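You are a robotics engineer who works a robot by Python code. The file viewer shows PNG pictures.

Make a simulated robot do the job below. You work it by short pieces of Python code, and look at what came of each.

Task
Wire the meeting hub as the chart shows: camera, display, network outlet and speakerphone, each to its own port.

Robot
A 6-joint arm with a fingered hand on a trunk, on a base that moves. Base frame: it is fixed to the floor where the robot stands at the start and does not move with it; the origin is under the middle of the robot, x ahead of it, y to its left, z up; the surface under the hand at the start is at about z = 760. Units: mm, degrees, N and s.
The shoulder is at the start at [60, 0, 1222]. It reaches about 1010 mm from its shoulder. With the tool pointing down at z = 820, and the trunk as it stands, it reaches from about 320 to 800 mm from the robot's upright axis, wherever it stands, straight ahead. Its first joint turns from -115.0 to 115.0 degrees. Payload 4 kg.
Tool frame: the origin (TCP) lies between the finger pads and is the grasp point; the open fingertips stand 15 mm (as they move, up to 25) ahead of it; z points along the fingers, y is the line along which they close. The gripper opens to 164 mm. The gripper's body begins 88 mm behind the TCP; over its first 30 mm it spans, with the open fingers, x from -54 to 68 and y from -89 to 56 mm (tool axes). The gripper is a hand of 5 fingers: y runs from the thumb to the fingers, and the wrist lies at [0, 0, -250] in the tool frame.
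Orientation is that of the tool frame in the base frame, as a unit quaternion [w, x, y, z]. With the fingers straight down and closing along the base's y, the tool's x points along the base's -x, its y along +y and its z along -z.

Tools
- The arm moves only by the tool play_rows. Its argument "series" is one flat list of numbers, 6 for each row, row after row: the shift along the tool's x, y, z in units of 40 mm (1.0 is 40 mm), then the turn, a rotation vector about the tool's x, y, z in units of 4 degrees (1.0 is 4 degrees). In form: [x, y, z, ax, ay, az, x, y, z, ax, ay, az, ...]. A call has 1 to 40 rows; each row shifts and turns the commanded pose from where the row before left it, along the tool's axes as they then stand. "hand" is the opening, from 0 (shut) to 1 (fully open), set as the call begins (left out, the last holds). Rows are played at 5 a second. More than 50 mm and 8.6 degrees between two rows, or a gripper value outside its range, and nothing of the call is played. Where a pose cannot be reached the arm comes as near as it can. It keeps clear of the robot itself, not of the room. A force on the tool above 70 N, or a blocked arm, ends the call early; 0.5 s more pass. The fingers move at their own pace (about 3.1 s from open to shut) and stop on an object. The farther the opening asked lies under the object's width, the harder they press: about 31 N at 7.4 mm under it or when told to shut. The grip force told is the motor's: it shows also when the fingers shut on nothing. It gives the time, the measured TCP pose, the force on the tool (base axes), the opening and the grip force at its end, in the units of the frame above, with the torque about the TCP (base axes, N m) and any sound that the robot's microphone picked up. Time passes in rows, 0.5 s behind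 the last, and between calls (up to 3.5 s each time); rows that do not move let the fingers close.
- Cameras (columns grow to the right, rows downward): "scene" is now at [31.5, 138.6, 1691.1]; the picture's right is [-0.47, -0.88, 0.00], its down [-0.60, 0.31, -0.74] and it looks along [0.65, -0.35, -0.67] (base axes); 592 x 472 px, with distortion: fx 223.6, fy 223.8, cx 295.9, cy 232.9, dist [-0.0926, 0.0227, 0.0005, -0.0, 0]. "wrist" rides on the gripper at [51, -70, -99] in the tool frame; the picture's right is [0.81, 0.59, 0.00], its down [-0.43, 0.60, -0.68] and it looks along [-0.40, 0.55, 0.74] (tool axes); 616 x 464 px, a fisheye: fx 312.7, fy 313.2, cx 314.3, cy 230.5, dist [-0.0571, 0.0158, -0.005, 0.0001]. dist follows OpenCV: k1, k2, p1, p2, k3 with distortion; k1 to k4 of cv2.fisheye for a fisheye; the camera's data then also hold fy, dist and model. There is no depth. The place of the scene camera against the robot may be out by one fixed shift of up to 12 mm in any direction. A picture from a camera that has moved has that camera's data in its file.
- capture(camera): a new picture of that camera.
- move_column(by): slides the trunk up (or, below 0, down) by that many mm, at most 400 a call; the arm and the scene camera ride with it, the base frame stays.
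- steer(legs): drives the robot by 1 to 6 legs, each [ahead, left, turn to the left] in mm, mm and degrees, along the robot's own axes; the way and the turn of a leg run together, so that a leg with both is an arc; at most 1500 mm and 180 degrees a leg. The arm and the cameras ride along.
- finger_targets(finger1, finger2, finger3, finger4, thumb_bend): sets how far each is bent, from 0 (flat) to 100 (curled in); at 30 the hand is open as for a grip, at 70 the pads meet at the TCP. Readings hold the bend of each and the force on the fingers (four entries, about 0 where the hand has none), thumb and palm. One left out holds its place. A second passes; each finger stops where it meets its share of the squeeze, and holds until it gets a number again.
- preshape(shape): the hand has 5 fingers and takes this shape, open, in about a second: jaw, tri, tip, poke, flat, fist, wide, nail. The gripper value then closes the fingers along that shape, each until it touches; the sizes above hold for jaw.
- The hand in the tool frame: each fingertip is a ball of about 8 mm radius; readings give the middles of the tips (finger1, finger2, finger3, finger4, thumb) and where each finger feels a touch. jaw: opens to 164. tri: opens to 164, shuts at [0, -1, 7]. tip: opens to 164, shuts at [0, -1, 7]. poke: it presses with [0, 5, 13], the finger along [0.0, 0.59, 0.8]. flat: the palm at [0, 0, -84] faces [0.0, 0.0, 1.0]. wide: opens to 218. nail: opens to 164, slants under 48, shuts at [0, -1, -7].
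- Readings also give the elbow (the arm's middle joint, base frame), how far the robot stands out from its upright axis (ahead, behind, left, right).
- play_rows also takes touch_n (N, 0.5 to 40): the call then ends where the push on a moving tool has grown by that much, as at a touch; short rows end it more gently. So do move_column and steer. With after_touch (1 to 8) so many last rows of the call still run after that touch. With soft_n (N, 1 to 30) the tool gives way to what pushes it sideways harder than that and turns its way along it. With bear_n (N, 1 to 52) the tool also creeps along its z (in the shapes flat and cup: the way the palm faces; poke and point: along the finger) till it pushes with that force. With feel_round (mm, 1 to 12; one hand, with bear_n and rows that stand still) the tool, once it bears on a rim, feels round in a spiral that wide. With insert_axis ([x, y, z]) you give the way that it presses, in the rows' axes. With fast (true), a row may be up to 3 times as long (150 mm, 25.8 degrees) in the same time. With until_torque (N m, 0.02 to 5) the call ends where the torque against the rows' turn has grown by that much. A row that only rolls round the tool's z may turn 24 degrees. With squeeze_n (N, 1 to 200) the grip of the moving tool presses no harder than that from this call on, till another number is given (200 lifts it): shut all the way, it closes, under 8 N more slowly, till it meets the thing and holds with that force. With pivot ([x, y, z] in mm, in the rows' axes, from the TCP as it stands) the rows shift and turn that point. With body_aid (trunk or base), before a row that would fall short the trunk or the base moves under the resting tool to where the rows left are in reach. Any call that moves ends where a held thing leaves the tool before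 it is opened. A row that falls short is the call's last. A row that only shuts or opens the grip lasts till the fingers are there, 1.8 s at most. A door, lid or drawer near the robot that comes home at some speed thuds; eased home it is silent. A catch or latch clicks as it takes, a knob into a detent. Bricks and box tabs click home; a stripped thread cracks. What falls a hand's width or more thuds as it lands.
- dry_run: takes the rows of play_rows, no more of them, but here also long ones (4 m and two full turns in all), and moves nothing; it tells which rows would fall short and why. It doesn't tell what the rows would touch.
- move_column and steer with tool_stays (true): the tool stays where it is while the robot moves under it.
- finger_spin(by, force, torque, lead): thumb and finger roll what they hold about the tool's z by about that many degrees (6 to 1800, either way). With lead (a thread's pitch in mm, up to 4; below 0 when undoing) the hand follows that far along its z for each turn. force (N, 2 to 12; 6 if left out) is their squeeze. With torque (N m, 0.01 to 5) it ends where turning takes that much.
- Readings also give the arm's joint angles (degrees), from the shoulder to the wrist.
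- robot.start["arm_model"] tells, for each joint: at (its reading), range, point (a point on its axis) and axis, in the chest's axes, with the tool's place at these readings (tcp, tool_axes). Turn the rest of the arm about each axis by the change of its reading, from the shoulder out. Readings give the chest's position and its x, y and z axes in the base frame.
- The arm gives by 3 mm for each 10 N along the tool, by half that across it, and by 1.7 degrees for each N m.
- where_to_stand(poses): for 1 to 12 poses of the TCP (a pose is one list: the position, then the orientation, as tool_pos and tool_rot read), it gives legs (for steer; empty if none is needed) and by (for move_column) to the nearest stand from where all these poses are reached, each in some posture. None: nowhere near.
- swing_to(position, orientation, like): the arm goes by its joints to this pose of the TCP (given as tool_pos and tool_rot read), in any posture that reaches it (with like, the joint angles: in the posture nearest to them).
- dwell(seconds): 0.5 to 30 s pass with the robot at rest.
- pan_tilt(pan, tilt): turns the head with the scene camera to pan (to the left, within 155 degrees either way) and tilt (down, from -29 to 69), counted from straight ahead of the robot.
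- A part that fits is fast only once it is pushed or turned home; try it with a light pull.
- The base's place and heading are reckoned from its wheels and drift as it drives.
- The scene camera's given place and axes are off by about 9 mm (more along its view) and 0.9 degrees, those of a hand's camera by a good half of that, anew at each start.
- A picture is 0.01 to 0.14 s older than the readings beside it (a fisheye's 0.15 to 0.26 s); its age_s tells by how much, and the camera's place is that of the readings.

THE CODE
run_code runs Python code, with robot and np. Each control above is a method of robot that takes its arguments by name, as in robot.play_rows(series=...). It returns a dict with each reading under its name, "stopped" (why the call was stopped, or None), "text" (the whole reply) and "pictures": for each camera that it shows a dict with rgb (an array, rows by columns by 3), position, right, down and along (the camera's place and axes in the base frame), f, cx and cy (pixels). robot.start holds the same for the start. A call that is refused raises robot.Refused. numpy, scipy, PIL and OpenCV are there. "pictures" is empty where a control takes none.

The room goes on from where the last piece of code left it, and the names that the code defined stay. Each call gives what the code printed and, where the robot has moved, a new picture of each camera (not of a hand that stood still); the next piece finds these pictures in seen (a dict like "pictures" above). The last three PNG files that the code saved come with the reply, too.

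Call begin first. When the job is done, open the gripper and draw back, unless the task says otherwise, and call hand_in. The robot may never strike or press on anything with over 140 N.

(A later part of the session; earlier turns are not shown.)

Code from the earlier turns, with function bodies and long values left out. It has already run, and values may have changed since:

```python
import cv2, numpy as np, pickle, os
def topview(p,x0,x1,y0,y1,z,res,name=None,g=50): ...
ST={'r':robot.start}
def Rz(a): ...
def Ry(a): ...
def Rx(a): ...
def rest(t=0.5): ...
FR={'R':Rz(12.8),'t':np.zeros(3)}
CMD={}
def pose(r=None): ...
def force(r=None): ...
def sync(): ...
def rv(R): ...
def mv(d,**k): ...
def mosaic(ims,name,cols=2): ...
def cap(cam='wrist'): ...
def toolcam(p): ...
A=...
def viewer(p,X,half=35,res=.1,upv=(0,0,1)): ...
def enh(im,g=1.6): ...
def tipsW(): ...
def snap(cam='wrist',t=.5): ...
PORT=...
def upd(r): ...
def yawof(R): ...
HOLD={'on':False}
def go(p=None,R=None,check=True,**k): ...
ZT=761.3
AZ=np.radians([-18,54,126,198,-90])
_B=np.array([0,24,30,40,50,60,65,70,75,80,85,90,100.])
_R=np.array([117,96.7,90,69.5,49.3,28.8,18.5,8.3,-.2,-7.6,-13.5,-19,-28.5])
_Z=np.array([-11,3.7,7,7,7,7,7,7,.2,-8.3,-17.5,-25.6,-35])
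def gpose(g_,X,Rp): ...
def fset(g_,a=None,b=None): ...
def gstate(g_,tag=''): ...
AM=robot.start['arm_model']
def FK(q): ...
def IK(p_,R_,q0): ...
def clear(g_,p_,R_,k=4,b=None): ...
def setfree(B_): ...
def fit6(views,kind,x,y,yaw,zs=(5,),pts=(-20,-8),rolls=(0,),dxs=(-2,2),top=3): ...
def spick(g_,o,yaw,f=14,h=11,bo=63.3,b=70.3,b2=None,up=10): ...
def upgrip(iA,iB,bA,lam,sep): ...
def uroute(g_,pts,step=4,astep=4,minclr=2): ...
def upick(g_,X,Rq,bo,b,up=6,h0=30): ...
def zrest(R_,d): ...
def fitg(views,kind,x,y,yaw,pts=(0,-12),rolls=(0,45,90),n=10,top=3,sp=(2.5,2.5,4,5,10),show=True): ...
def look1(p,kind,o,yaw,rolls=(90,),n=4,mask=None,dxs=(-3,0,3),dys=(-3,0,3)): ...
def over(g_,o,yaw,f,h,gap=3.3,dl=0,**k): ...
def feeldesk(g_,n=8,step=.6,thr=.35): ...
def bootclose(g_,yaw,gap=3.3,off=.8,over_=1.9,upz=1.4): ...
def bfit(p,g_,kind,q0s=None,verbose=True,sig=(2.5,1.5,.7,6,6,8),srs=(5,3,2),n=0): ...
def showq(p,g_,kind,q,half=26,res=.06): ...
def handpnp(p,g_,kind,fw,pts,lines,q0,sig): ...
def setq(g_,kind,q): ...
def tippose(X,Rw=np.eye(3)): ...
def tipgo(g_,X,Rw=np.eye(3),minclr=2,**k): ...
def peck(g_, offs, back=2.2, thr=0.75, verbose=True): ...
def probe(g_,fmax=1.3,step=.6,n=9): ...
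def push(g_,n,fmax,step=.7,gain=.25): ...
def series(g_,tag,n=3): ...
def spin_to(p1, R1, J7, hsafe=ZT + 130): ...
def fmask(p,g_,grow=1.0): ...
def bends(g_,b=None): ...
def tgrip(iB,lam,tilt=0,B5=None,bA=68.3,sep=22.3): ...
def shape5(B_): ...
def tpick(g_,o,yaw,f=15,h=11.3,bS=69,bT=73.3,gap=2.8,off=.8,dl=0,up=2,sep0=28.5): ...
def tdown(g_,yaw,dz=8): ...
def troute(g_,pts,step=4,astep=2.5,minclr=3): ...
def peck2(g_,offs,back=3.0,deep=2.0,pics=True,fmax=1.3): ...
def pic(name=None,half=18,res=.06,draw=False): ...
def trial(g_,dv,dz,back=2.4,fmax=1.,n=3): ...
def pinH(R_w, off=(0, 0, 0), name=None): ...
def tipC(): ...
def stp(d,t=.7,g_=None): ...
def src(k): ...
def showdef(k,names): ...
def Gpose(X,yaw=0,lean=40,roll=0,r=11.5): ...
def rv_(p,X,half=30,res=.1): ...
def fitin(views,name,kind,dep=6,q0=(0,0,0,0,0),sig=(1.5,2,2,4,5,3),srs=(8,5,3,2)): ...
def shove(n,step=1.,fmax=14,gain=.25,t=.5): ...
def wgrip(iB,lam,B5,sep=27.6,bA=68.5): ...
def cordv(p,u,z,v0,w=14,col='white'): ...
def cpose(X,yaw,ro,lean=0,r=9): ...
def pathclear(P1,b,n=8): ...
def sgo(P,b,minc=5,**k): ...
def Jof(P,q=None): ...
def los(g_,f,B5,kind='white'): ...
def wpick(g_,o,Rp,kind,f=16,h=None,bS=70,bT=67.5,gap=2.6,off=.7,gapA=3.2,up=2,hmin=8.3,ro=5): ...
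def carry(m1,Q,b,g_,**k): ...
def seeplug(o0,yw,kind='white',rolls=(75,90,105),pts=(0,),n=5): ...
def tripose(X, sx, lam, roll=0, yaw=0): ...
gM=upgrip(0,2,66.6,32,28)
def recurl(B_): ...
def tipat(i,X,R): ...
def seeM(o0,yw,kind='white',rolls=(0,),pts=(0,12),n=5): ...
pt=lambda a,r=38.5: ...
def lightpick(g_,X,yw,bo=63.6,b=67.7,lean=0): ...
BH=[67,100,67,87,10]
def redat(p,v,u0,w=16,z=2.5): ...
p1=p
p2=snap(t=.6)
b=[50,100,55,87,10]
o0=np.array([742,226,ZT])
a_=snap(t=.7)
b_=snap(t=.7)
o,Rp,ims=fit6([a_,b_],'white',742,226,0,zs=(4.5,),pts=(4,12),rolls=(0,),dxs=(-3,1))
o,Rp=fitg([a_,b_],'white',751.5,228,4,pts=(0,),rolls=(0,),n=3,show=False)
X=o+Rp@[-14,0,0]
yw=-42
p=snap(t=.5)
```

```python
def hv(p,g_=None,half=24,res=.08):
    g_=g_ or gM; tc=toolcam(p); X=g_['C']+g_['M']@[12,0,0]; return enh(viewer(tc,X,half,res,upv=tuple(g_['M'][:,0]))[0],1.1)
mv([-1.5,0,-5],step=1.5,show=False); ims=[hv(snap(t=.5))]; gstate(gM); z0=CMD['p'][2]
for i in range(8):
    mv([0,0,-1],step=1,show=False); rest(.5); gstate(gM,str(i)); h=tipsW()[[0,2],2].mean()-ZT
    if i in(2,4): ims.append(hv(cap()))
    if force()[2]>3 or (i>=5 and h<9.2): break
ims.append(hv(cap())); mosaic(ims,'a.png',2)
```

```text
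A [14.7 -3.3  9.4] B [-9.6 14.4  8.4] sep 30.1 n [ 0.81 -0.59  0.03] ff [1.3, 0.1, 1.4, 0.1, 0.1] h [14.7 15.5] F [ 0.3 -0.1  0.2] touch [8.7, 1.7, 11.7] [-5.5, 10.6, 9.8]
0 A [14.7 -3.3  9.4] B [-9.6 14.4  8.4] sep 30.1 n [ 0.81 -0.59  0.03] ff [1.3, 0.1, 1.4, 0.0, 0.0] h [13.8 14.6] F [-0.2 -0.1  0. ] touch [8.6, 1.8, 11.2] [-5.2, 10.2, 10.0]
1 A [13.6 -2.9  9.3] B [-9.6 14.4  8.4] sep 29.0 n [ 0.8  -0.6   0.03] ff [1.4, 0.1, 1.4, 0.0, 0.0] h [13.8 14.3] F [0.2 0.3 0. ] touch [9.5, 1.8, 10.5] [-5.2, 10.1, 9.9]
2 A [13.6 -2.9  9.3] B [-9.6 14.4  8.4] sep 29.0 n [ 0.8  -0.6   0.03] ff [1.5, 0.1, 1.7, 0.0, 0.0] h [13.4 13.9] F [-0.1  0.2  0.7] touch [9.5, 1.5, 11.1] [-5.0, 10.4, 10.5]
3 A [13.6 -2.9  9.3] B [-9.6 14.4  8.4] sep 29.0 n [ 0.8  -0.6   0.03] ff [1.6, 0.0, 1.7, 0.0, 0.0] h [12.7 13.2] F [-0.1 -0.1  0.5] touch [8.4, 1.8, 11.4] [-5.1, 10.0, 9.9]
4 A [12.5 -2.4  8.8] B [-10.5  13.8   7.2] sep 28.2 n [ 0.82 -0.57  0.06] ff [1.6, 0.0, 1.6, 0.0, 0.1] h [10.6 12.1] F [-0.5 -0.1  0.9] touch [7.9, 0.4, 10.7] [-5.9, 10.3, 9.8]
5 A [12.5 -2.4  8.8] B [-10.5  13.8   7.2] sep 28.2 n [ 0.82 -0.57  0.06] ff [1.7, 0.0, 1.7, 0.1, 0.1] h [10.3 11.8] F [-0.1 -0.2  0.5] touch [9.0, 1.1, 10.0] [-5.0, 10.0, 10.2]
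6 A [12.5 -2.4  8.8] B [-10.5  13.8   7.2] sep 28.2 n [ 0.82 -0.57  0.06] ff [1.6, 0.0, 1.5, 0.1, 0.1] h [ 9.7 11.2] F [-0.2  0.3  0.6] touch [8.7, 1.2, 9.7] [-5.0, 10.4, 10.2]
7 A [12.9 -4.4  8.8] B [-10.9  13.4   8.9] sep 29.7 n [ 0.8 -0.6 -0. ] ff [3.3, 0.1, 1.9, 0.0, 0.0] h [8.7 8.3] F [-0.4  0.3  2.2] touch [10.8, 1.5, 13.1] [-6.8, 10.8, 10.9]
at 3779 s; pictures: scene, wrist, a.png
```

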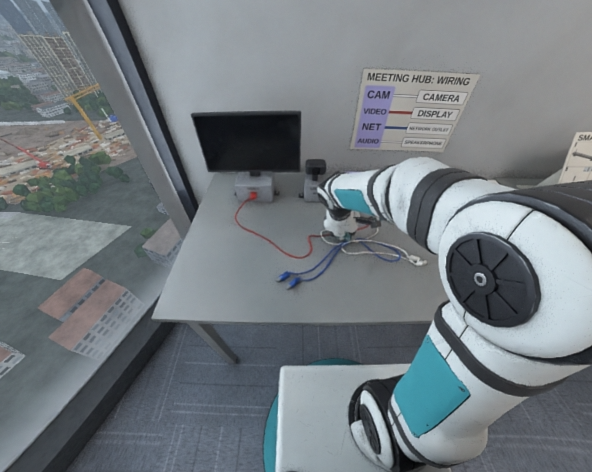

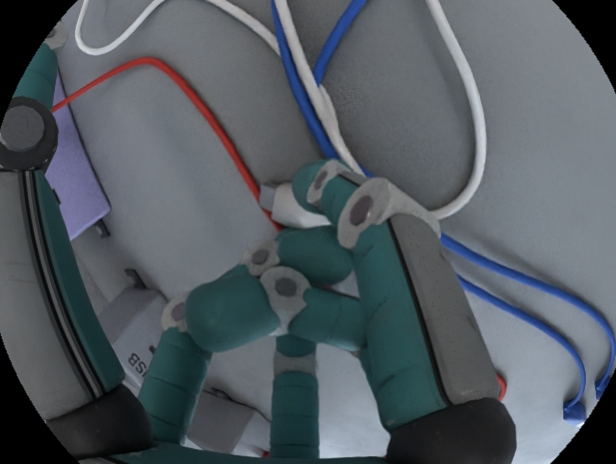

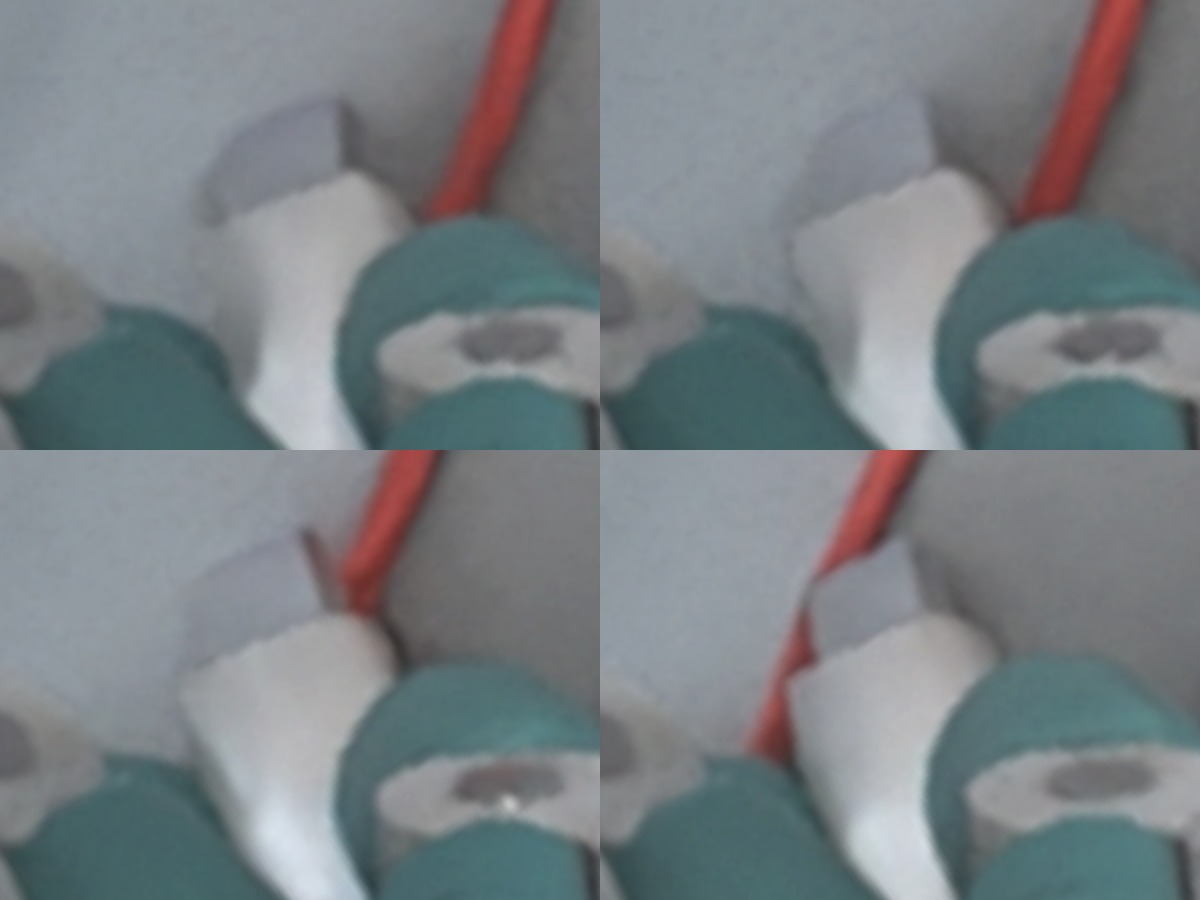

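```python
import time,inspect
r=robot.dwell(seconds=0.5)
print(r['text'])
```

```text
time_s: 3779.7
tool_pos: [732.3, 48.0, 779.5]
tool_rot: [0.118, 0.003, 0.979, -0.169]
ft_force: [-0.5, 0.6, 2.5]
mean force: [-0.49, 0.11, 2.25]
wrist_torque: [-0.01, 0.05, -0.04]
grip_width: 109.4
gripper_force: 2.9
shape: fingers
bend: [66.0, 100.0, 65.0, 86.0, 14.0]
finger forces: [3.0, 0.0, 1.8, 0.1, 0.0, 0.1]
fingertips: [[12.9, -4.4, 8.8], [-12.0, -17.1, -48.2], [-10.9, 13.4, 8.9], [13.5, 3.9, -21.0], [0.3, -123.3, -16.6]]
touch: [[10.3, 1.2, 13.8], -, [-6.0, 11.6, 12.6], -, -]
joint angles: [-11.9, 5.2, 0.0, 120.1, -28.1, 43.6, -72.2]
elbow: [323.8, 135.5, 1208.8]
trunk travel left (down, up): [-392.0, 598.0]
robot x, y, heading: [191.3, 157.0, -13.0]
stands out: [587.0, 336.0, 311.0, 308.0]
chest position: [192.4, 152.8, 863.1]
chest axes: [[0.9741, -0.2261, -0.0007], [0.2261, 0.9741, -0.0011], [0.0009, 0.0009, 1.0]]
head pan, tilt: [-0.1, 48.0]
at 3780 s; pictures: scene, wrist
```

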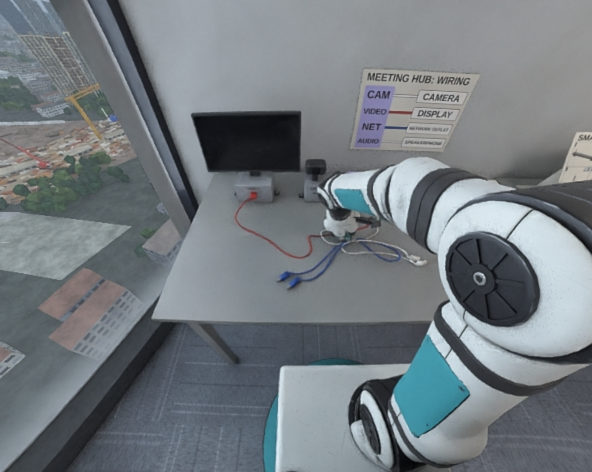

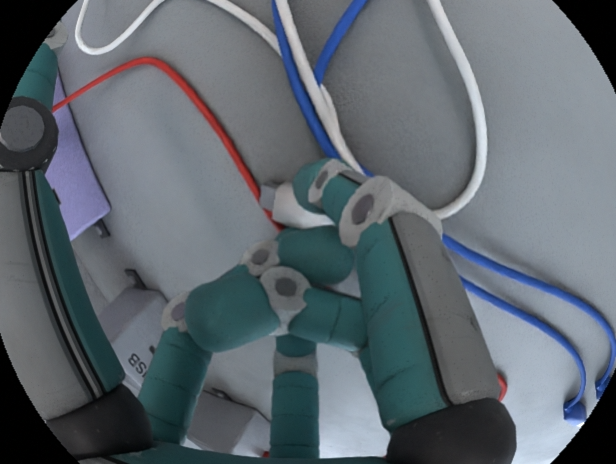

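```python
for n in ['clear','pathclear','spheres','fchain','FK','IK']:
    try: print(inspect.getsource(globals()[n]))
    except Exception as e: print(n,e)
print(np.c_[_B,_R,_Z].round(1).tolist(),np.degrees(AZ))
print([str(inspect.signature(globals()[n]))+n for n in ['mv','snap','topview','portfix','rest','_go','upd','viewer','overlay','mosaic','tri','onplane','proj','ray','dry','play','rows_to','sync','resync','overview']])
```

```text
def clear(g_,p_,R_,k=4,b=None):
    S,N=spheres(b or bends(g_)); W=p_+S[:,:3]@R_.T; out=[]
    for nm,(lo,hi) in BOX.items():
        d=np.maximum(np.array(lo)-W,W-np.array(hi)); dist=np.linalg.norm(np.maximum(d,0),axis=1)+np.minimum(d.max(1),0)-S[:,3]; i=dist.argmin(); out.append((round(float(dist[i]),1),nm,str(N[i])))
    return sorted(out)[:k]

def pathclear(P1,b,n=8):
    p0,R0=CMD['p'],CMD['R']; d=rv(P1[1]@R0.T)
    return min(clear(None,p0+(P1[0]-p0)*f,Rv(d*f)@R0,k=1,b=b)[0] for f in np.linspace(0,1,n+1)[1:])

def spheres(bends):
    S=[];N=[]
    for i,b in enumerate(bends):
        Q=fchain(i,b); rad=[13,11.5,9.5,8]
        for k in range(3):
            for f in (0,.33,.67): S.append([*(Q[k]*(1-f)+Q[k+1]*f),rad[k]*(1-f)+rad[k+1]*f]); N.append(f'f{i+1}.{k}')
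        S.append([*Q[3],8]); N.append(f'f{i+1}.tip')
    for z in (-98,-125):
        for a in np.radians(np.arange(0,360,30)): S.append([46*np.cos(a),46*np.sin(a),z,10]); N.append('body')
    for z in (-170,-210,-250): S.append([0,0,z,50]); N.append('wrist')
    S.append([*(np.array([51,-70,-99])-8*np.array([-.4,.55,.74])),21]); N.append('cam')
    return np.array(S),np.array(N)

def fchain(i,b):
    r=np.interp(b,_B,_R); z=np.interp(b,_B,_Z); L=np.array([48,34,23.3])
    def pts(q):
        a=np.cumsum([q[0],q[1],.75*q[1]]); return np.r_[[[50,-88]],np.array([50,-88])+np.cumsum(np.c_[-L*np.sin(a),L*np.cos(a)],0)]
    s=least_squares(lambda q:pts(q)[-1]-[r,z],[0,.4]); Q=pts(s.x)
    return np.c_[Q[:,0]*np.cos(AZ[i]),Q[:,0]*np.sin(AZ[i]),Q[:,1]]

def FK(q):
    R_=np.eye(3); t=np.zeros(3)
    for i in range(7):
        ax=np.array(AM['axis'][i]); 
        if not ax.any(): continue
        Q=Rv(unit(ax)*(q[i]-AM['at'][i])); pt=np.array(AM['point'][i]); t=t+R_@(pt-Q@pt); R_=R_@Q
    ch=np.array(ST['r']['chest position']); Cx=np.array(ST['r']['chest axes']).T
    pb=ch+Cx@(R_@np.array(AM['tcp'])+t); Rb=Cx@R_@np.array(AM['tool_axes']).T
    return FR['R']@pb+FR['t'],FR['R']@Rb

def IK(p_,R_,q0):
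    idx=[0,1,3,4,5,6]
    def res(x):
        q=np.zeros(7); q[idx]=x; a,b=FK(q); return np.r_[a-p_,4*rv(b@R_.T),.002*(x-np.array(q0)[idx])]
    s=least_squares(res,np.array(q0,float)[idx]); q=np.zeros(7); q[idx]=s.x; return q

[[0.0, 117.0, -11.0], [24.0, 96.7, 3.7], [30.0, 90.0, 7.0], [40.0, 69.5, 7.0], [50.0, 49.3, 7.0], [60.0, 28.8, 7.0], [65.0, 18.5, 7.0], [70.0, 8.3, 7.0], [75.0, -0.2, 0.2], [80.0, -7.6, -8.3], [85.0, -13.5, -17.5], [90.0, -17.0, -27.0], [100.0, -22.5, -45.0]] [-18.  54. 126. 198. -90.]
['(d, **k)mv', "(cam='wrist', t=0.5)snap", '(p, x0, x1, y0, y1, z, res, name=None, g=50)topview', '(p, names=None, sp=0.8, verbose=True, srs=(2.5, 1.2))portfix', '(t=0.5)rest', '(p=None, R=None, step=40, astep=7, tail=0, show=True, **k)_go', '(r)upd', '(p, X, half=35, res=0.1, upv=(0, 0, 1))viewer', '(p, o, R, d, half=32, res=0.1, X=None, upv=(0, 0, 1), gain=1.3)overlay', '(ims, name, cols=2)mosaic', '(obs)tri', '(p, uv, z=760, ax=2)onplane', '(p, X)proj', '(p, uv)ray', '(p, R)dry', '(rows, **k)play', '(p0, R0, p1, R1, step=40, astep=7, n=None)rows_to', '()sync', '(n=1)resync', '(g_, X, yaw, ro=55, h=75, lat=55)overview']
at 3780 s; pictures: none, as the robot has not moved
```

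```python
def RH(th,yaw=0,roll=0):
    t=np.radians(th); z=np.array([np.cos(t),0,-np.sin(t)]); y=np.array([-np.sin(t),0,-np.cos(t)]); return Rz(yaw)@Rx(roll)@np.c_[np.cross(y,z),y,z]
b=[0,66,66,0,68]
for th in (8,11,14,17,20):
    R=RH(th); print(th,[(n,clear(None,PORT[n]+[-18,0,0]-R@[0,0,7],R,k=2,b=b)) for n in ('CAM','camera')])
ch=FR['R']@np.array(ST['r']['chest position']); print('chest',ch)
RG=np.array(AM['range'])
def IKall(p,R,seeds=None):
    out=[]
    for s in seeds or ([0,20,0,100,0,-40,170],[0,20,0,100,0,-40,-170],[0,20,0,100,150,40,0],[0,20,0,100,-150,40,0]):
        q=IK(p,R,np.array(s,float)); a,b_=FK(q)
        if np.linalg.norm(a-p)<2 and np.linalg.norm(rv(b_@R.T))<1:
            q[[4,6]]=(q[[4,6]]+180)%360-180; m=min(min(q[i]-RG[i,0],RG[i,1]-q[i]) for i in (0,1,3,4,5,6))
            if not any(np.abs(q-o[1]).max()<3 for o in out): out.append((round(m),q.round()))
    return sorted(out,key=lambda a:-a[0])
R=RH(15)
for dz in (0,150,-100):
  for du in (0,120):
    for dv in (0,-100,-200,-300,150):
        p=np.array([858+du,ch[1]+dv,806+dz]); print(dz,du,dv,[(m,q.tolist()) for m,q in IKall(p,R)[:2]])
```

```text
8 [('CAM', [(-0.1, 'desk', 'f2.1'), (7.8, 'hub', 'f5.tip')]), ('camera', [(-0.1, 'desk', 'f2.1'), (7.8, 'cambase', 'f5.tip')])]
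11 [('CAM', [(2.7, 'desk', 'f2.1'), (7.1, 'hub', 'f5.tip')]), ('camera', [(2.7, 'desk', 'f2.1'), (7.1, 'cambase', 'f5.tip')])]
14 [('CAM', [(5.5, 'desk', 'f2.1'), (6.5, 'hub', 'f5.tip')]), ('camera', [(5.5, 'desk', 'f2.1'), (6.5, 'cambase', 'f5.tip')])]
17 [('CAM', [(5.9, 'hub', 'f5.tip'), (8.4, 'desk', 'f2.1')]), ('camera', [(5.9, 'cambase', 'f5.tip'), (8.4, 'desk', 'f2.1')])]
20 [('CAM', [(5.3, 'hub', 'f5.tip'), (11.4, 'desk', 'f2.1')]), ('camera', [(5.3, 'cambase', 'f5.tip'), (11.4, 'desk', 'f2.1')])]
chest [153.79 191.53 863.1 ]
0 0 0 [(-8, [-0.0, 18.0, 0.0, 128.0, 0.0, -41.0, 180.0]), (-16, [-0.0, 18.0, 0.0, 128.0, -180.0, 41.0, -0.0])]
0 0 -100 [(4, [14.0, 20.0, 0.0, 126.0, -20.0, -42.0, -168.0]), (4, [14.0, 20.0, 0.0, 126.0, 160.0, 42.0, 12.0])]
0 0 -200 [(22, [26.0, 24.0, 0.0, 120.0, 142.0, 43.0, 23.0]), (15, [26.0, 24.0, 0.0, 120.0, -38.0, -43.0, -157.0])]
0 0 -300 [(36, [36.0, 30.0, 0.0, 109.0, 126.0, 45.0, 33.0]), (25, [36.0, 30.0, 0.0, 109.0, -54.0, -45.0, -147.0])]
0 0 150 [(14, [-21.0, 21.0, 0.0, 123.0, -150.0, 43.0, -17.0]), (9, [-21.0, 21.0, 0.0, 123.0, 30.0, -43.0, 163.0])]
0 120 0 [(-8, [-0.0, 32.0, 0.0, 105.0, 0.0, -32.0, 180.0]), (-16, [-0.0, 32.0, 0.0, 105.0, -180.0, 32.0, -0.0])]
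0 120 -100 [(6, [10.0, 33.0, 0.0, 103.0, -19.0, -33.0, -166.0]), (3, [10.0, 33.0, 0.0, 103.0, 161.0, 33.0, 14.0])]
0 120 -200 [(22, [21.0, 37.0, 0.0, 97.0, 142.0, 34.0, 27.0]), (19, [21.0, 37.0, 0.0, 97.0, -38.0, -34.0, -153.0])]
0 120 -300 [(39, [29.0, 42.0, 0.0, 87.0, 125.0, 36.0, 41.0]), (33, [29.0, 42.0, 0.0, 87.0, -55.0, -36.0, -139.0])]
0 120 150 [(13, [-16.0, 35.0, 0.0, 101.0, 29.0, -33.0, 159.0]), (13, [-16.0, 35.0, 0.0, 101.0, -151.0, 33.0, -21.0])]
150 0 0 [(-8, [-0.0, 1.0, 0.0, 123.0, 0.0, -19.0, 180.0]), (-16, [-0.0, 1.0, 0.0, 123.0, -180.0, 19.0, -0.0])]
150 0 -100 [(21, [14.0, 3.0, 0.0, 121.0, -37.0, -23.0, -149.0]), (21, [14.0, 3.0, 0.0, 121.0, 143.0, 23.0, 31.0])]
150 0 -200 [(26, [26.0, 8.0, 0.0, 114.0, -60.0, -30.0, -131.0]), (26, [26.0, 8.0, 0.0, 114.0, 120.0, 30.0, 49.0])]
150 0 -300 [(34, [36.0, 16.0, 0.0, 104.0, -74.0, -37.0, -121.0]), (34, [36.0, 16.0, 0.0, 104.0, 106.0, 37.0, 59.0])]
150 0 150 [(23, [-21.0, 5.0, 0.0, 118.0, 50.0, -26.0, 139.0]), (23, [-21.0, 5.0, 0.0, 118.0, -130.0, 26.0, -41.0])]
150 120 0 [(-8, [-0.0, 19.0, 0.0, 100.0, 0.0, -14.0, 180.0]), (-16, [-0.0, 19.0, 0.0, 100.0, -180.0, 14.0, -0.0])]
150 120 -100 [(26, [10.0, 20.0, 0.0, 98.0, -38.0, -17.0, -146.0]), (22, [10.0, 20.0, 0.0, 98.0, 142.0, 17.0, 34.0])]
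150 120 -200 [(43, [21.0, 25.0, 0.0, 92.0, -63.0, -23.0, -125.0]), (43, [21.0, 25.0, 0.0, 92.0, 117.0, 23.0, 55.0])]
150 120 -300 [(49, [29.0, 31.0, 0.0, 82.0, -79.0, -29.0, -111.0]), (49, [29.0, 31.0, 0.0, 82.0, 101.0, 29.0, 69.0])]
150 120 150 [(38, [-16.0, 22.0, 0.0, 96.0, 52.0, -20.0, 134.0]), (36, [-16.0, 22.0, 0.0, 96.0, -128.0, 20.0, -46.0])]
-100 0 0 [(-8, [-0.0, 33.0, 0.0, 126.0, 0.0, -55.0, 180.0]), (-16, [-0.0, 33.0, 0.0, 126.0, -180.0, 55.0, -0.0])]
-100 0 -100 [(1, [14.0, 34.0, 0.0, 124.0, 163.0, 54.0, 6.0]), (-2, [14.0, 34.0, 0.0, 124.0, -17.0, -54.0, -174.0])]
-100 0 -200 [(16, [26.0, 37.0, 0.0, 118.0, 148.0, 53.0, 14.0]), (6, [26.0, 37.0, 0.0, 118.0, -32.0, -53.0, -166.0])]
-100 0 -300 [(29, [36.0, 42.0, 0.0, 108.0, 133.0, 52.0, 22.0]), (14, [36.0, 42.0, 0.0, 108.0, -47.0, -52.0, -158.0])]
-100 0 150 [(9, [-21.0, 36.0, 0.0, 121.0, -155.0, 54.0, -10.0]), (2, [-21.0, 36.0, 0.0, 121.0, 25.0, -54.0, 170.0])]
-100 120 0 [(-8, [-0.0, 44.0, 0.0, 103.0, 0.0, -42.0, 180.0]), (-16, [-0.0, 44.0, 0.0, 103.0, -180.0, 42.0, -0.0])]
-100 120 -100 [(1, [10.0, 45.0, 0.0, 101.0, -16.0, -42.0, -171.0]), (0, [10.0, 45.0, 0.0, 101.0, 164.0, 42.0, 9.0])]
-100 120 -200 [(15, [21.0, 48.0, 0.0, 95.0, 149.0, 42.0, 19.0]), (11, [21.0, 48.0, 0.0, 95.0, -31.0, -42.0, -161.0])]
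-100 120 -300 [(31, [29.0, 53.0, 0.0, 85.0, 133.0, 41.0, 30.0]), (22, [29.0, 53.0, 0.0, 85.0, -47.0, -41.0, -150.0])]
-100 120 150 [(8, [-16.0, 46.0, 0.0, 99.0, -156.0, 42.0, -14.0]), (6, [-16.0, 46.0, 0.0, 99.0, 24.0, -42.0, 166.0])]
at 3780 s; pictures: none, as the robot has not moved
```

```python
HOLD['on']=False
mv([0,0,.8],step=1,show=False); fset(gM,55,55); rest(1)
mv([0,0,30],step=5,show=False); mv([0,0,130],step=20,show=False)
shape5([30,30,30,30,30]); r=upd(robot.preshape(shape='tip')); print(r['text'])
print(CMD['p'],CMD['R'].round(2))
def RD(yaw=0,lean=0):
    # tool down, thumb toward the robot at yaw 0; lean>0: wrist toward the thumb side
    R=np.c_[[0,1,0],[1,0,0],[0,0,-1]].astype(float); return Rz(yaw)@Ry(-lean)@R
print(RD(0,20).round(2),np.linalg.det(RD()))
print(Jof((np.array([600,60,1000]),RD(0))))
```

```text
[30.0, 30.0, 30.0, 30.0, 24.0] [[86.3, -28.1, 6.5], [52.6, 72.9, 6.7], [-53.4, 72.3, 7.1], [-84.8, -27.9, 7.2], [0.1, -90.3, 6.3]]
time_s: 3801.1
tool_pos: [733.8, 46.3, 939.7]
tool_rot: [0.12, 0.006, 0.978, -0.169]
ft_force: [0.1, -0.2, -1.0]
wrist_torque: [-0.01, -0.01, 0.02]
grip_width: 164.0
gripper_force: 0.0
shape: tip
bend: [3.0, 30.0, 30.0, 11.0, 23.0]
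finger forces: [0.1, 0.0, 0.1, 0.0, 0.0, 0.0]
fingertips: [[111.2, -35.9, -9.3], [52.6, 72.9, 6.7], [-53.4, 72.3, 7.1], [-106.9, -34.8, -5.2], [0.1, -90.3, 6.3]]
joint angles: [-11.8, -2.9, 0.0, 105.2, -21.1, 64.6, -83.5]
elbow: [271.1, 137.5, 1216.7]
trunk travel left (down, up): [-392.0, 598.0]
robot x, y, heading: [191.3, 157.0, -13.0]
stands out: [668.0, 336.0, 311.0, 308.0]
chest position: [192.4, 152.7, 863.1]
chest axes: [[0.9741, -0.2261, -0.0008], [0.2261, 0.9741, -0.001], [0.001, 0.0008, 1.0]]
head pan, tilt: [-0.1, 48.0]
[702.11 207.82 939.8 ] [[-0.94 -0.16  0.3 ]
 [-0.25  0.93 -0.27]
 [-0.23 -0.33 -0.91]]
[[ 0.    0.94  0.34]
 [ 1.    0.    0.  ]
 [ 0.    0.34 -0.94]] 1.0
[ 18.  -6.   0.  97.   0.  89. -19.]
at 3801 s; pictures: scene, wrist
```

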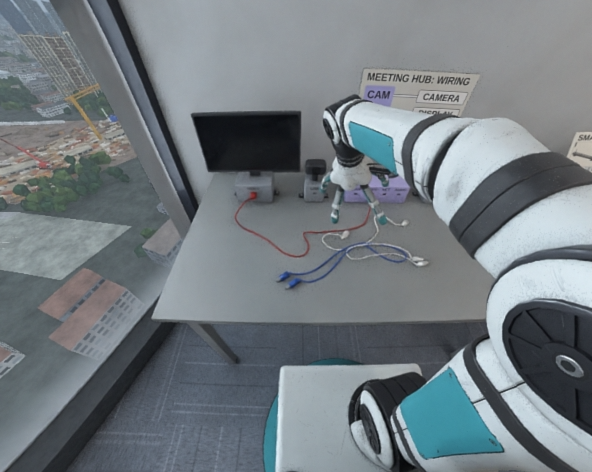

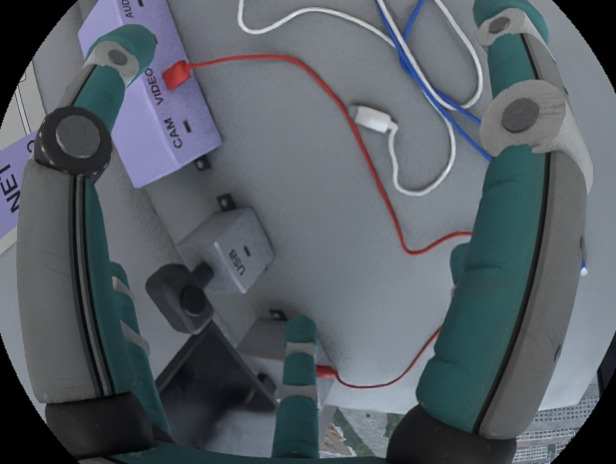

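```python
ims=[]
for pn in (150,-150):
    upd(robot.pan_tilt(pan=pn,tilt=55)); ims.append(cap('scene')['rgb'])
upd(robot.pan_tilt(pan=0,tilt=48))
mosaic(ims,'a.png',2)
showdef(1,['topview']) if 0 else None
import re
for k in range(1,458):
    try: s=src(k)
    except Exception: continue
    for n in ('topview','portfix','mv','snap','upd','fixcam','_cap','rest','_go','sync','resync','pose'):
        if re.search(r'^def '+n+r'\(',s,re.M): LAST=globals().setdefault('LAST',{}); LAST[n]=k
print(LAST)
```

```text
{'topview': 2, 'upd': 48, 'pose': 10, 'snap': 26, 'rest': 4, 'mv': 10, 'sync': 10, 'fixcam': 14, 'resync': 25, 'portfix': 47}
at 3811 s; pictures: scene, wrist, a.png
```

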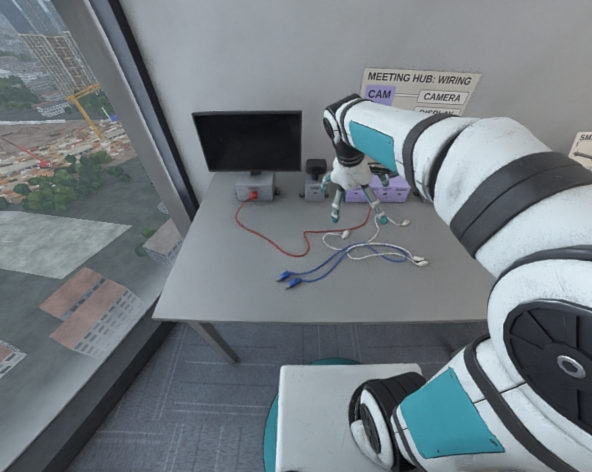

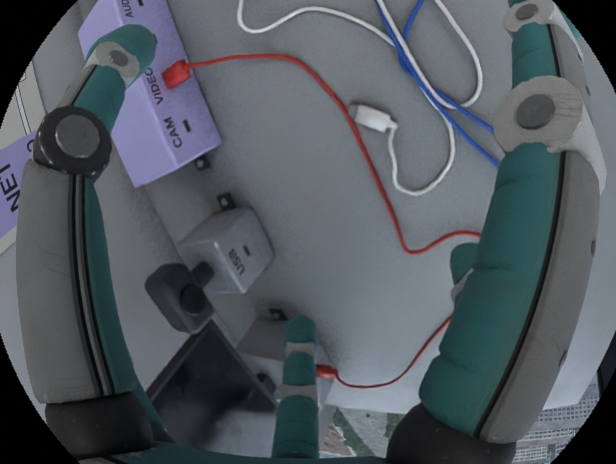

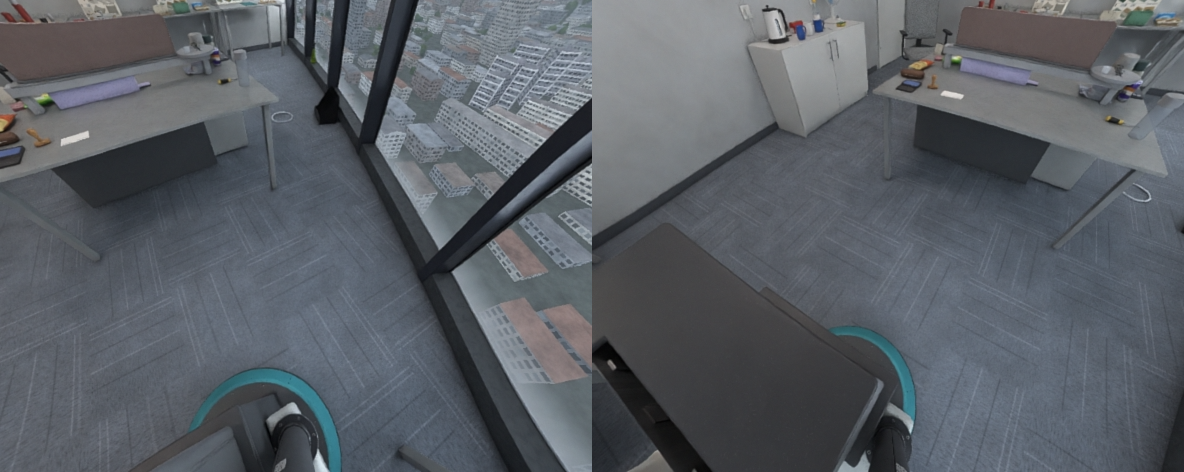

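```python
r=upd(robot.steer(legs=[[-170,0,0]])); print(r['stopped'],r['robot x, y, heading'],r['tool_pos']); rest(1); sync()
r=upd(robot.preshape(shape='flat'))
print(Jof((np.array([560,120,960]),RD(20,0))))
go([560,120,960],RD(20,0),show=False,step=25); A=snap(t=.8); print(ST['r']['joint angles'])
topview(A,380,900,-250,560,ZT+3,.8,'a.png');
```

```text
None [33.3, 188.9, -13.1] [571.7, 84.5, 941.3]
[  8.  12.   0.  82.   0.  86. -28.]
Traceback (most recent call last):
  File "code467", line 4, in <module>
    go([560,120,960],RD(20,0),show=False,step=25); A=snap(t=.8); print(ST['r']['joint angles'])
    ~~^^^^^^^^^^^^^^^^^^^^^^^^^^^^^^^^^^^^^^^^^^^
  File "code77", line 5, in go
    if check and (np.linalg.norm(p_-CMD['p'])>25 or np.linalg.norm(rv(R_@CMD['R'].T))>8): ok(dry(p_,R_))
                                                                                          ~~^^^^^^^^^^^^
  File "code64", line 3, in ok
    if 'every row' not in t: raise RuntimeError(t)
                             ^^^^^^^^^^^^^^^^^^^^^
RuntimeError: would fall short: row 7, 8, 9 (row 7: joint 5 at its end (1 is at the shoulder); short by 6.0 mm and 5.0 degrees; the last pose is in reach with the trunk moved by 50.0 mm; with body_aid the robot looks for a place from which the rows are in reach)
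at 3815 s; pictures: scene, wrist
```

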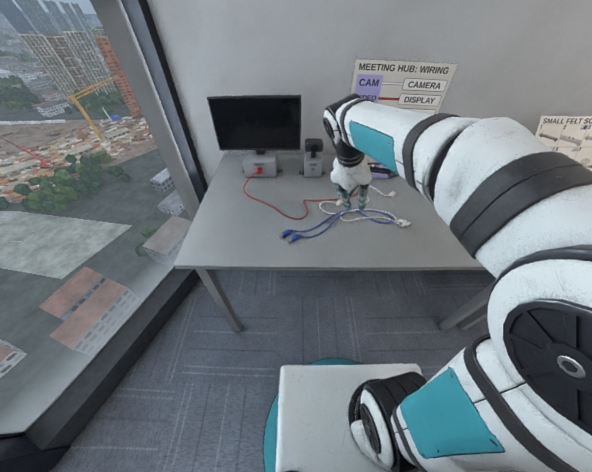

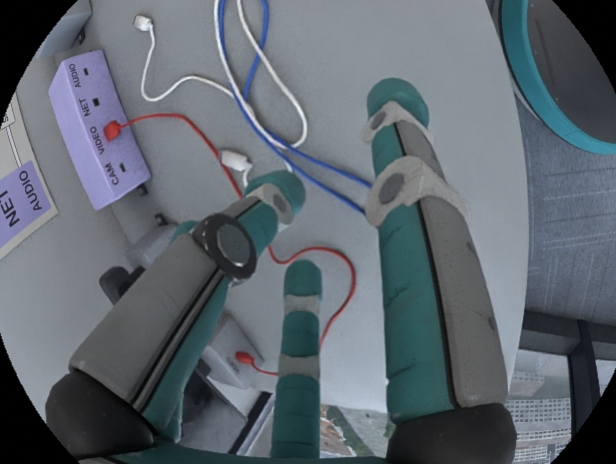

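```python
upd(robot.preshape(shape='wide'))
go([600,130,930],RD(0,10),show=False,step=25); A=snap(t=.8); print(ST['r']['joint angles'],A['position'])
go([560,330,900],RD(0,10),show=False,step=25); B=snap(t=.8); print(ST['r']['joint angles'],B['position'])
topview(A,380,900,-250,560,ZT+3,.8,'a.png'); topview(B,380,700,200,560,ZT+5,.5,'b.png');
```

```text
[6.6, 11.1, 0.0, 87.9, 1.3, 71.2, -7.0] [ 524.49  184.03 1009.83]
[-16.8, 8.1, 0.0, 96.3, -3.4, 65.8, 18.0] [486.06 385.1  976.33]
at 3823 s; pictures: scene, wrist, a.png, b.png
```

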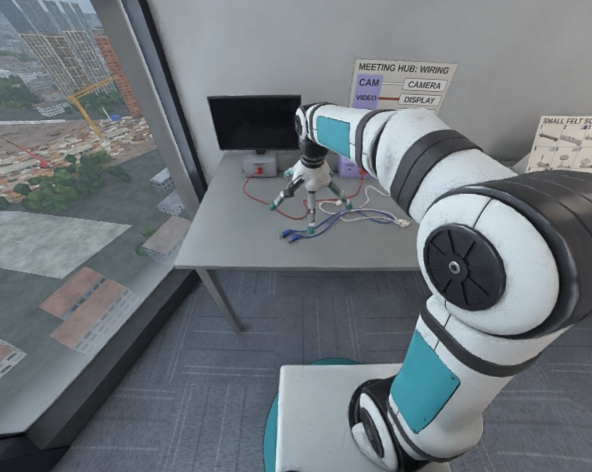

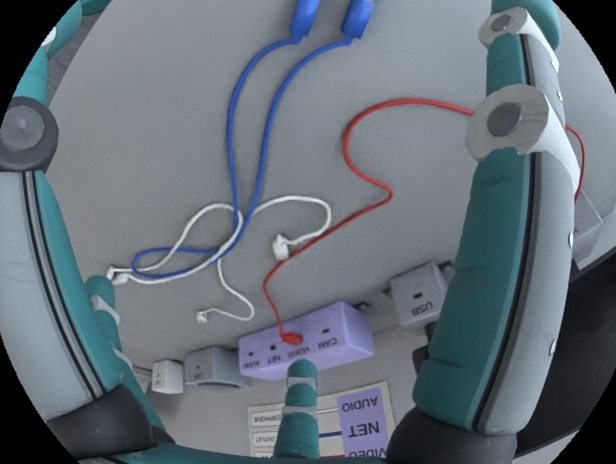

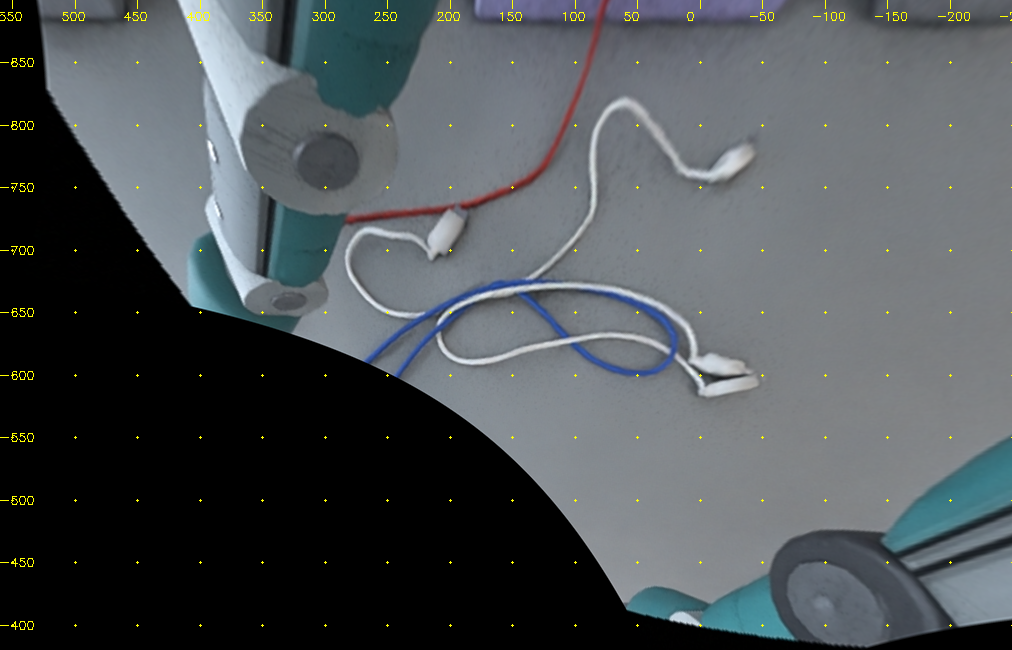

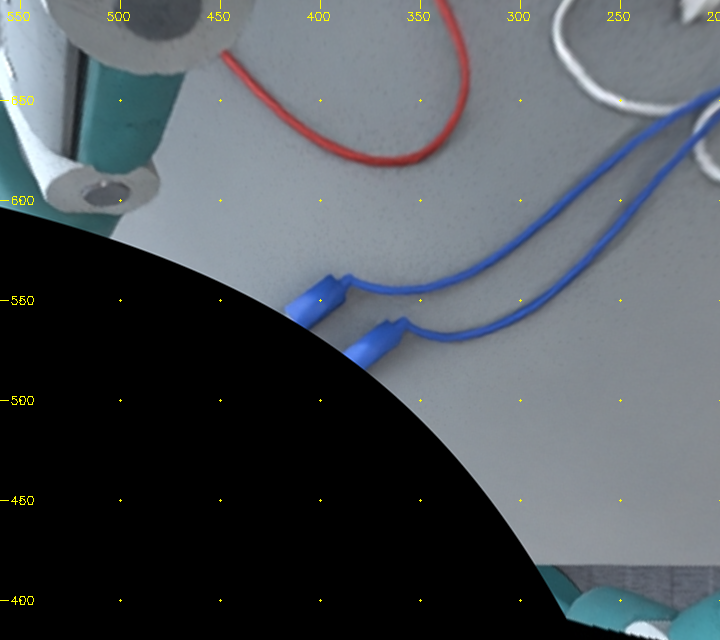

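```python
def hand(w,n=3,**k):
    return upd(robot.play_rows(series=[0.]*(6*n),hand=float(np.clip(w/164,0,1)),**k))
def hs(t=''):
    r=ST['r']; print(t,'w',r['grip_width'],'gF',r['gripper_force'],'ff',r['finger forces'],'F',force().round(1),'p',pose()[0].round(1),'tips',np.array(r['fingertips'])[[1,2,4]].tolist(),r.get('stopped'))
upd(robot.preshape(shape='nail')); hand(70,8); hs()
go([525,378,ZT+70],RD(37),show=False,step=20); A=snap(t=.8)
go([525,378,ZT+40],RD(37),show=False,step=10); B=snap(t=.8); hs()
o,R_=fitg([A,B],'blue',516,390,127,pts=(0,),rolls=(0,90),n=4); print(o,R_.round(2))
topview(A,470,600,320,450,ZT+6,.25,'b.png',g=20);
```

```text
w 70.2 gF 0.0 ff [0.1, 0.1, 0.0, 0.1, 0.0, 0.1] F [-0.1 -0.1 -0.1] p [561.5 330.7 898. ] tips [[25.2, 33.4, 6.5], [-25.0, 34.0, 5.7], [0.7, -42.9, 5.4]] None
 w 70.2 gF 0.1 ff [0.1, 0.1, 0.0, 0.1, 0.1, 0.0] F [ 0.   0.2 -0.1] p [524.5 378.9 801.2] tips [[25.2, 33.4, 6.5], [-25.0, 34.0, 5.7], [0.7, -42.9, 5.4]] None
1229 55 [517.1 386.5 128.2   1.6  90.1   0.2]
1227 55 [517.1 386.6 128.2   1.5  90.2   0.3]
1198 54 [517.1 386.5 128.2   1.6  90.2   0.2]
[517.13 386.51 769.2 ] [[-0.62  0.02  0.79]
 [ 0.79 -0.02  0.62]
 [ 0.03  1.   -0.  ]]
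at 3832 s; pictures: scene, wrist, a.png, b.png
```

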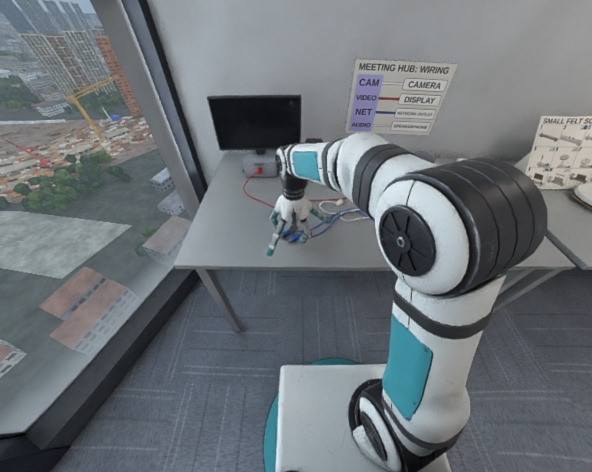

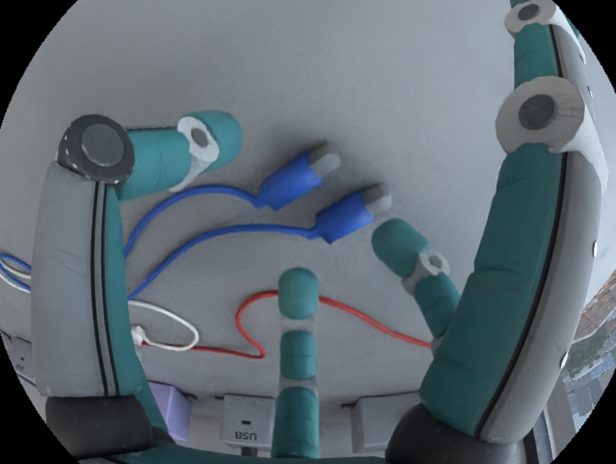

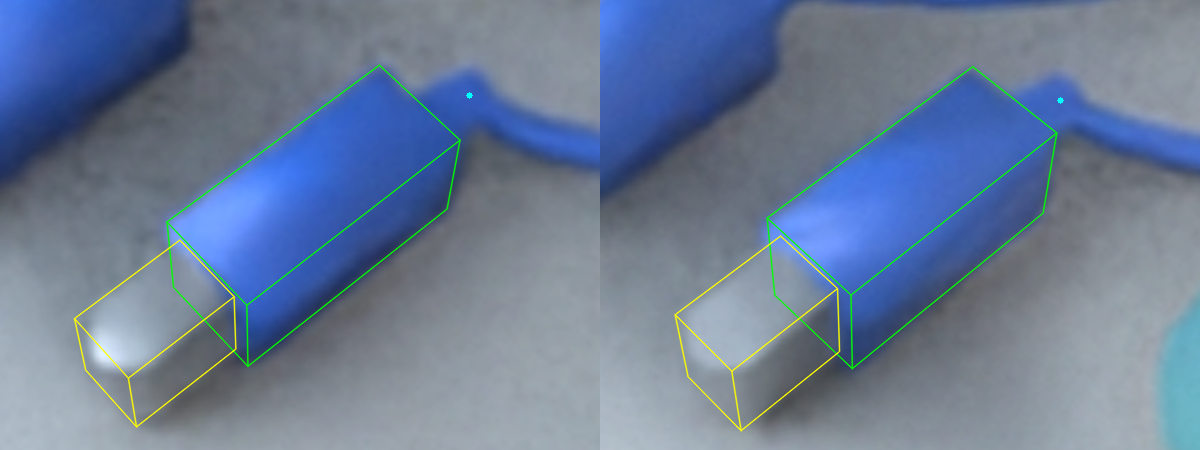

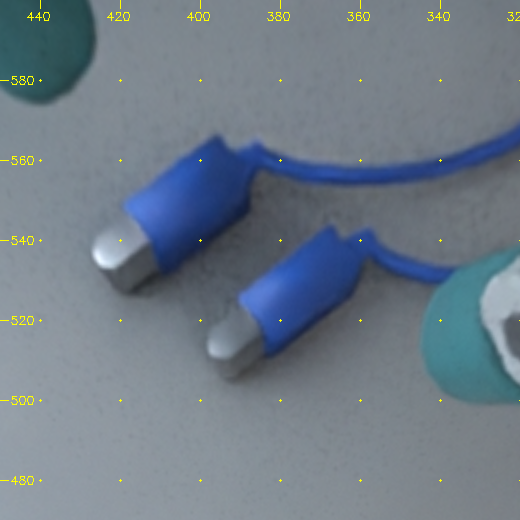

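```python
def npick(o,yawp,w=24,f=14,flip=False,sq=8,up=16):
    R=RD(yawp-90+(180 if flip else 0) if yawp-90+(180 if flip else 0)<=180 else yawp-270+(0 if flip else -180))
    X=np.array([o[0],o[1],ZT])+Rz(yawp)@[-f,0,0]
    upd(robot.play_rows(series=[0.]*6,hand=w/164,squeeze_n=sq)); hand(w,5); t=np.array(ST['r']['fingertips']); m=((t[1]+t[2])/2+t[4])/2; zt=max(t[[1,2,4],2]); print('mid',m.round(1),zt)
    P=X-R@[m[0],m[1],zt]
    go(P+[0,0,8+22],R,show=False,step=10); e=[]
    for z in (26,22,18):
        mv([0,0,-4],step=2,show=False); rest(.5); e.append(pose()[0]-P-[0,0,z])
    e=np.mean(e,0); print('err',e.round(1)); mv([-.8*e[0],-.8*e[1],0],step=1,show=False)
    mv([0,0,-15],step=1.5,touch_n=3,show=False); rest(.5); hs('down'); a=cap()
    upd(robot.play_rows(series=[0.]*6*8,hand=0.,squeeze_n=sq,bear_n=3)); rest(.5); sync(); hs('shut'); b=cap()
    mv([0,0,up],step=4,show=False); rest(.5); hs('up'); c=cap()
    mosaic([enh(viewer(toolcam(p),np.array([0,0,5.]),30,.12,upv=(1,0,0))[0],1.1) for p in (a,b,c)],'a.png',3)
npick(o,128.2)
```

```text
mid [ 0.3 -2.3 -6.8] -6.4
err [0.5 0.6 0.3]
t 3841.2 pos [527.8 376.5 772.5] dcmd [0. 0. 0.] [0. 0. 0.] F [-0.1 -0.2  0.1] w 24.2 J [-21  17   0 102   0  60 -17] STOP: stopped in row 5: the force on the tool changed by as much as was asked; the commanded pose now lies on the row's line, as far along as the tool got []
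down w 24.2 gF 0.0 ff [0.0, 1.3, 0.1, 0.0, 0.0, 0.0] F [-0.1 -0.3  1.4] p [527.8 376.5 772.5] tips [[10.6, 16.0, -7.4], [-12.3, 16.0, -7.1], [0.5, -20.2, -6.9]] None
shut w 10.0 gF 8.0 ff [1.4, 4.8, 4.9, 0.0, 8.1, 0.1] F [ 0.2 -0.3  3.4] p [528.2 376.5 772.6] tips [[7.0, 10.6, -7.4], [-6.7, 11.1, -6.5], [-0.3, -12.7, -8.4]] None
up w 9.9 gF 8.2 ff [0.0, 4.8, 4.9, 0.0, 8.1, 0.0] F [0.  0.1 0. ] p [528.3 376.7 787.1] tips [[7.0, 10.6, -7.4], [-6.7, 11.1, -6.5], [-0.3, -12.7, -8.4]] None
at 3847 s; pictures: scene, wrist, a.png
```

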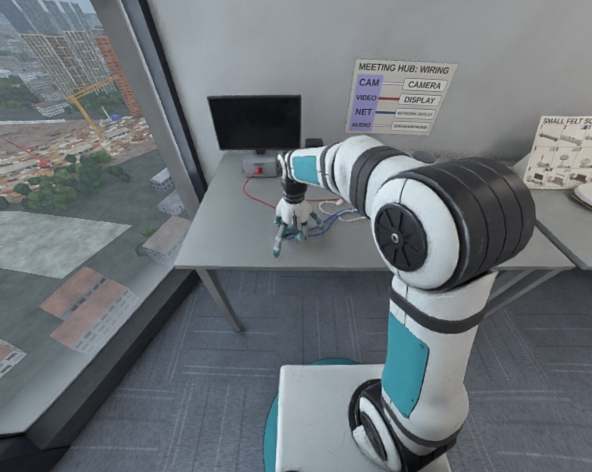

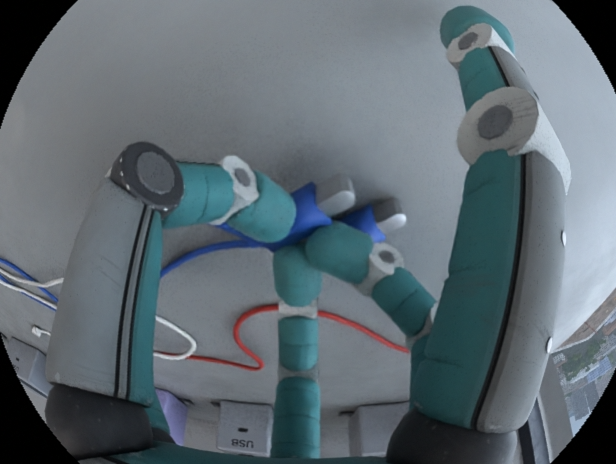

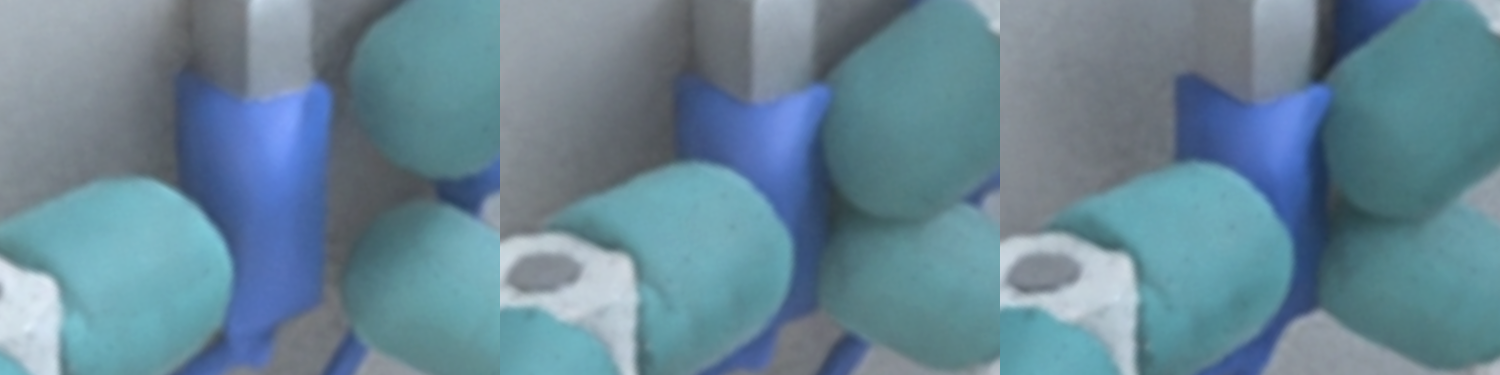

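```python
print(ST['r']['fingertips'],ST['r']['touch'],ST['r']['bend'])
mv([0,0,14],step=4,show=False)
go([368,375,800],RD(10),step=8,astep=3,show=False); rest(.5); hs(); a=cap()
mv([0,0,-36],step=4,show=False,touch_n=3); rest(.5); hs()
hand(40,8); rest(1); hs(); b=cap()
mv([0,0,40],step=5,show=False); hand(110,8); rest(1); c=cap()
mosaic([p['rgb'] for p in (a,b)],'a.png',2)
```

```text
[[88.7, -29.3, 5.5], [7.0, 10.6, -7.4], [-6.7, 11.1, -6.5], [-89.9, -28.7, 4.9], [-0.3, -12.7, -8.4]] [None, [6.1, 5.0, -0.2], [-6.0, 5.9, -0.3], None, [-0.8, -7.8, -2.6]] [27.0, 73.0, 73.0, 27.0, 62.0]
 w 9.9 gF 8.3 ff [0.1, 4.9, 5.1, 0.1, 8.0, 0.1] F [-0.2 -0.  -0.1] p [366.8 375.8 799.1] tips [[7.0, 10.6, -7.4], [-6.7, 11.1, -6.5], [-0.3, -12.7, -8.4]] None
 w 9.9 gF 7.8 ff [0.0, 5.1, 5.3, 0.0, 8.1, 0.0] F [-0.2  0.  -0.2] p [367.9 375.  761.1] tips [[7.0, 10.6, -7.4], [-6.7, 11.1, -6.5], [-0.3, -12.7, -8.4]] None
 w 40.2 gF 0.1 ff [0.1, 0.0, 0.1, 0.0, 0.1, 0.1] F [0.1 0.  0.2] p [367.8 375.1 761.2] tips [[16.4, 23.4, -7.5], [-16.8, 23.0, -7.6], [0.1, -28.3, -7.8]] None
at 3867 s; pictures: scene, wrist, a.png
```

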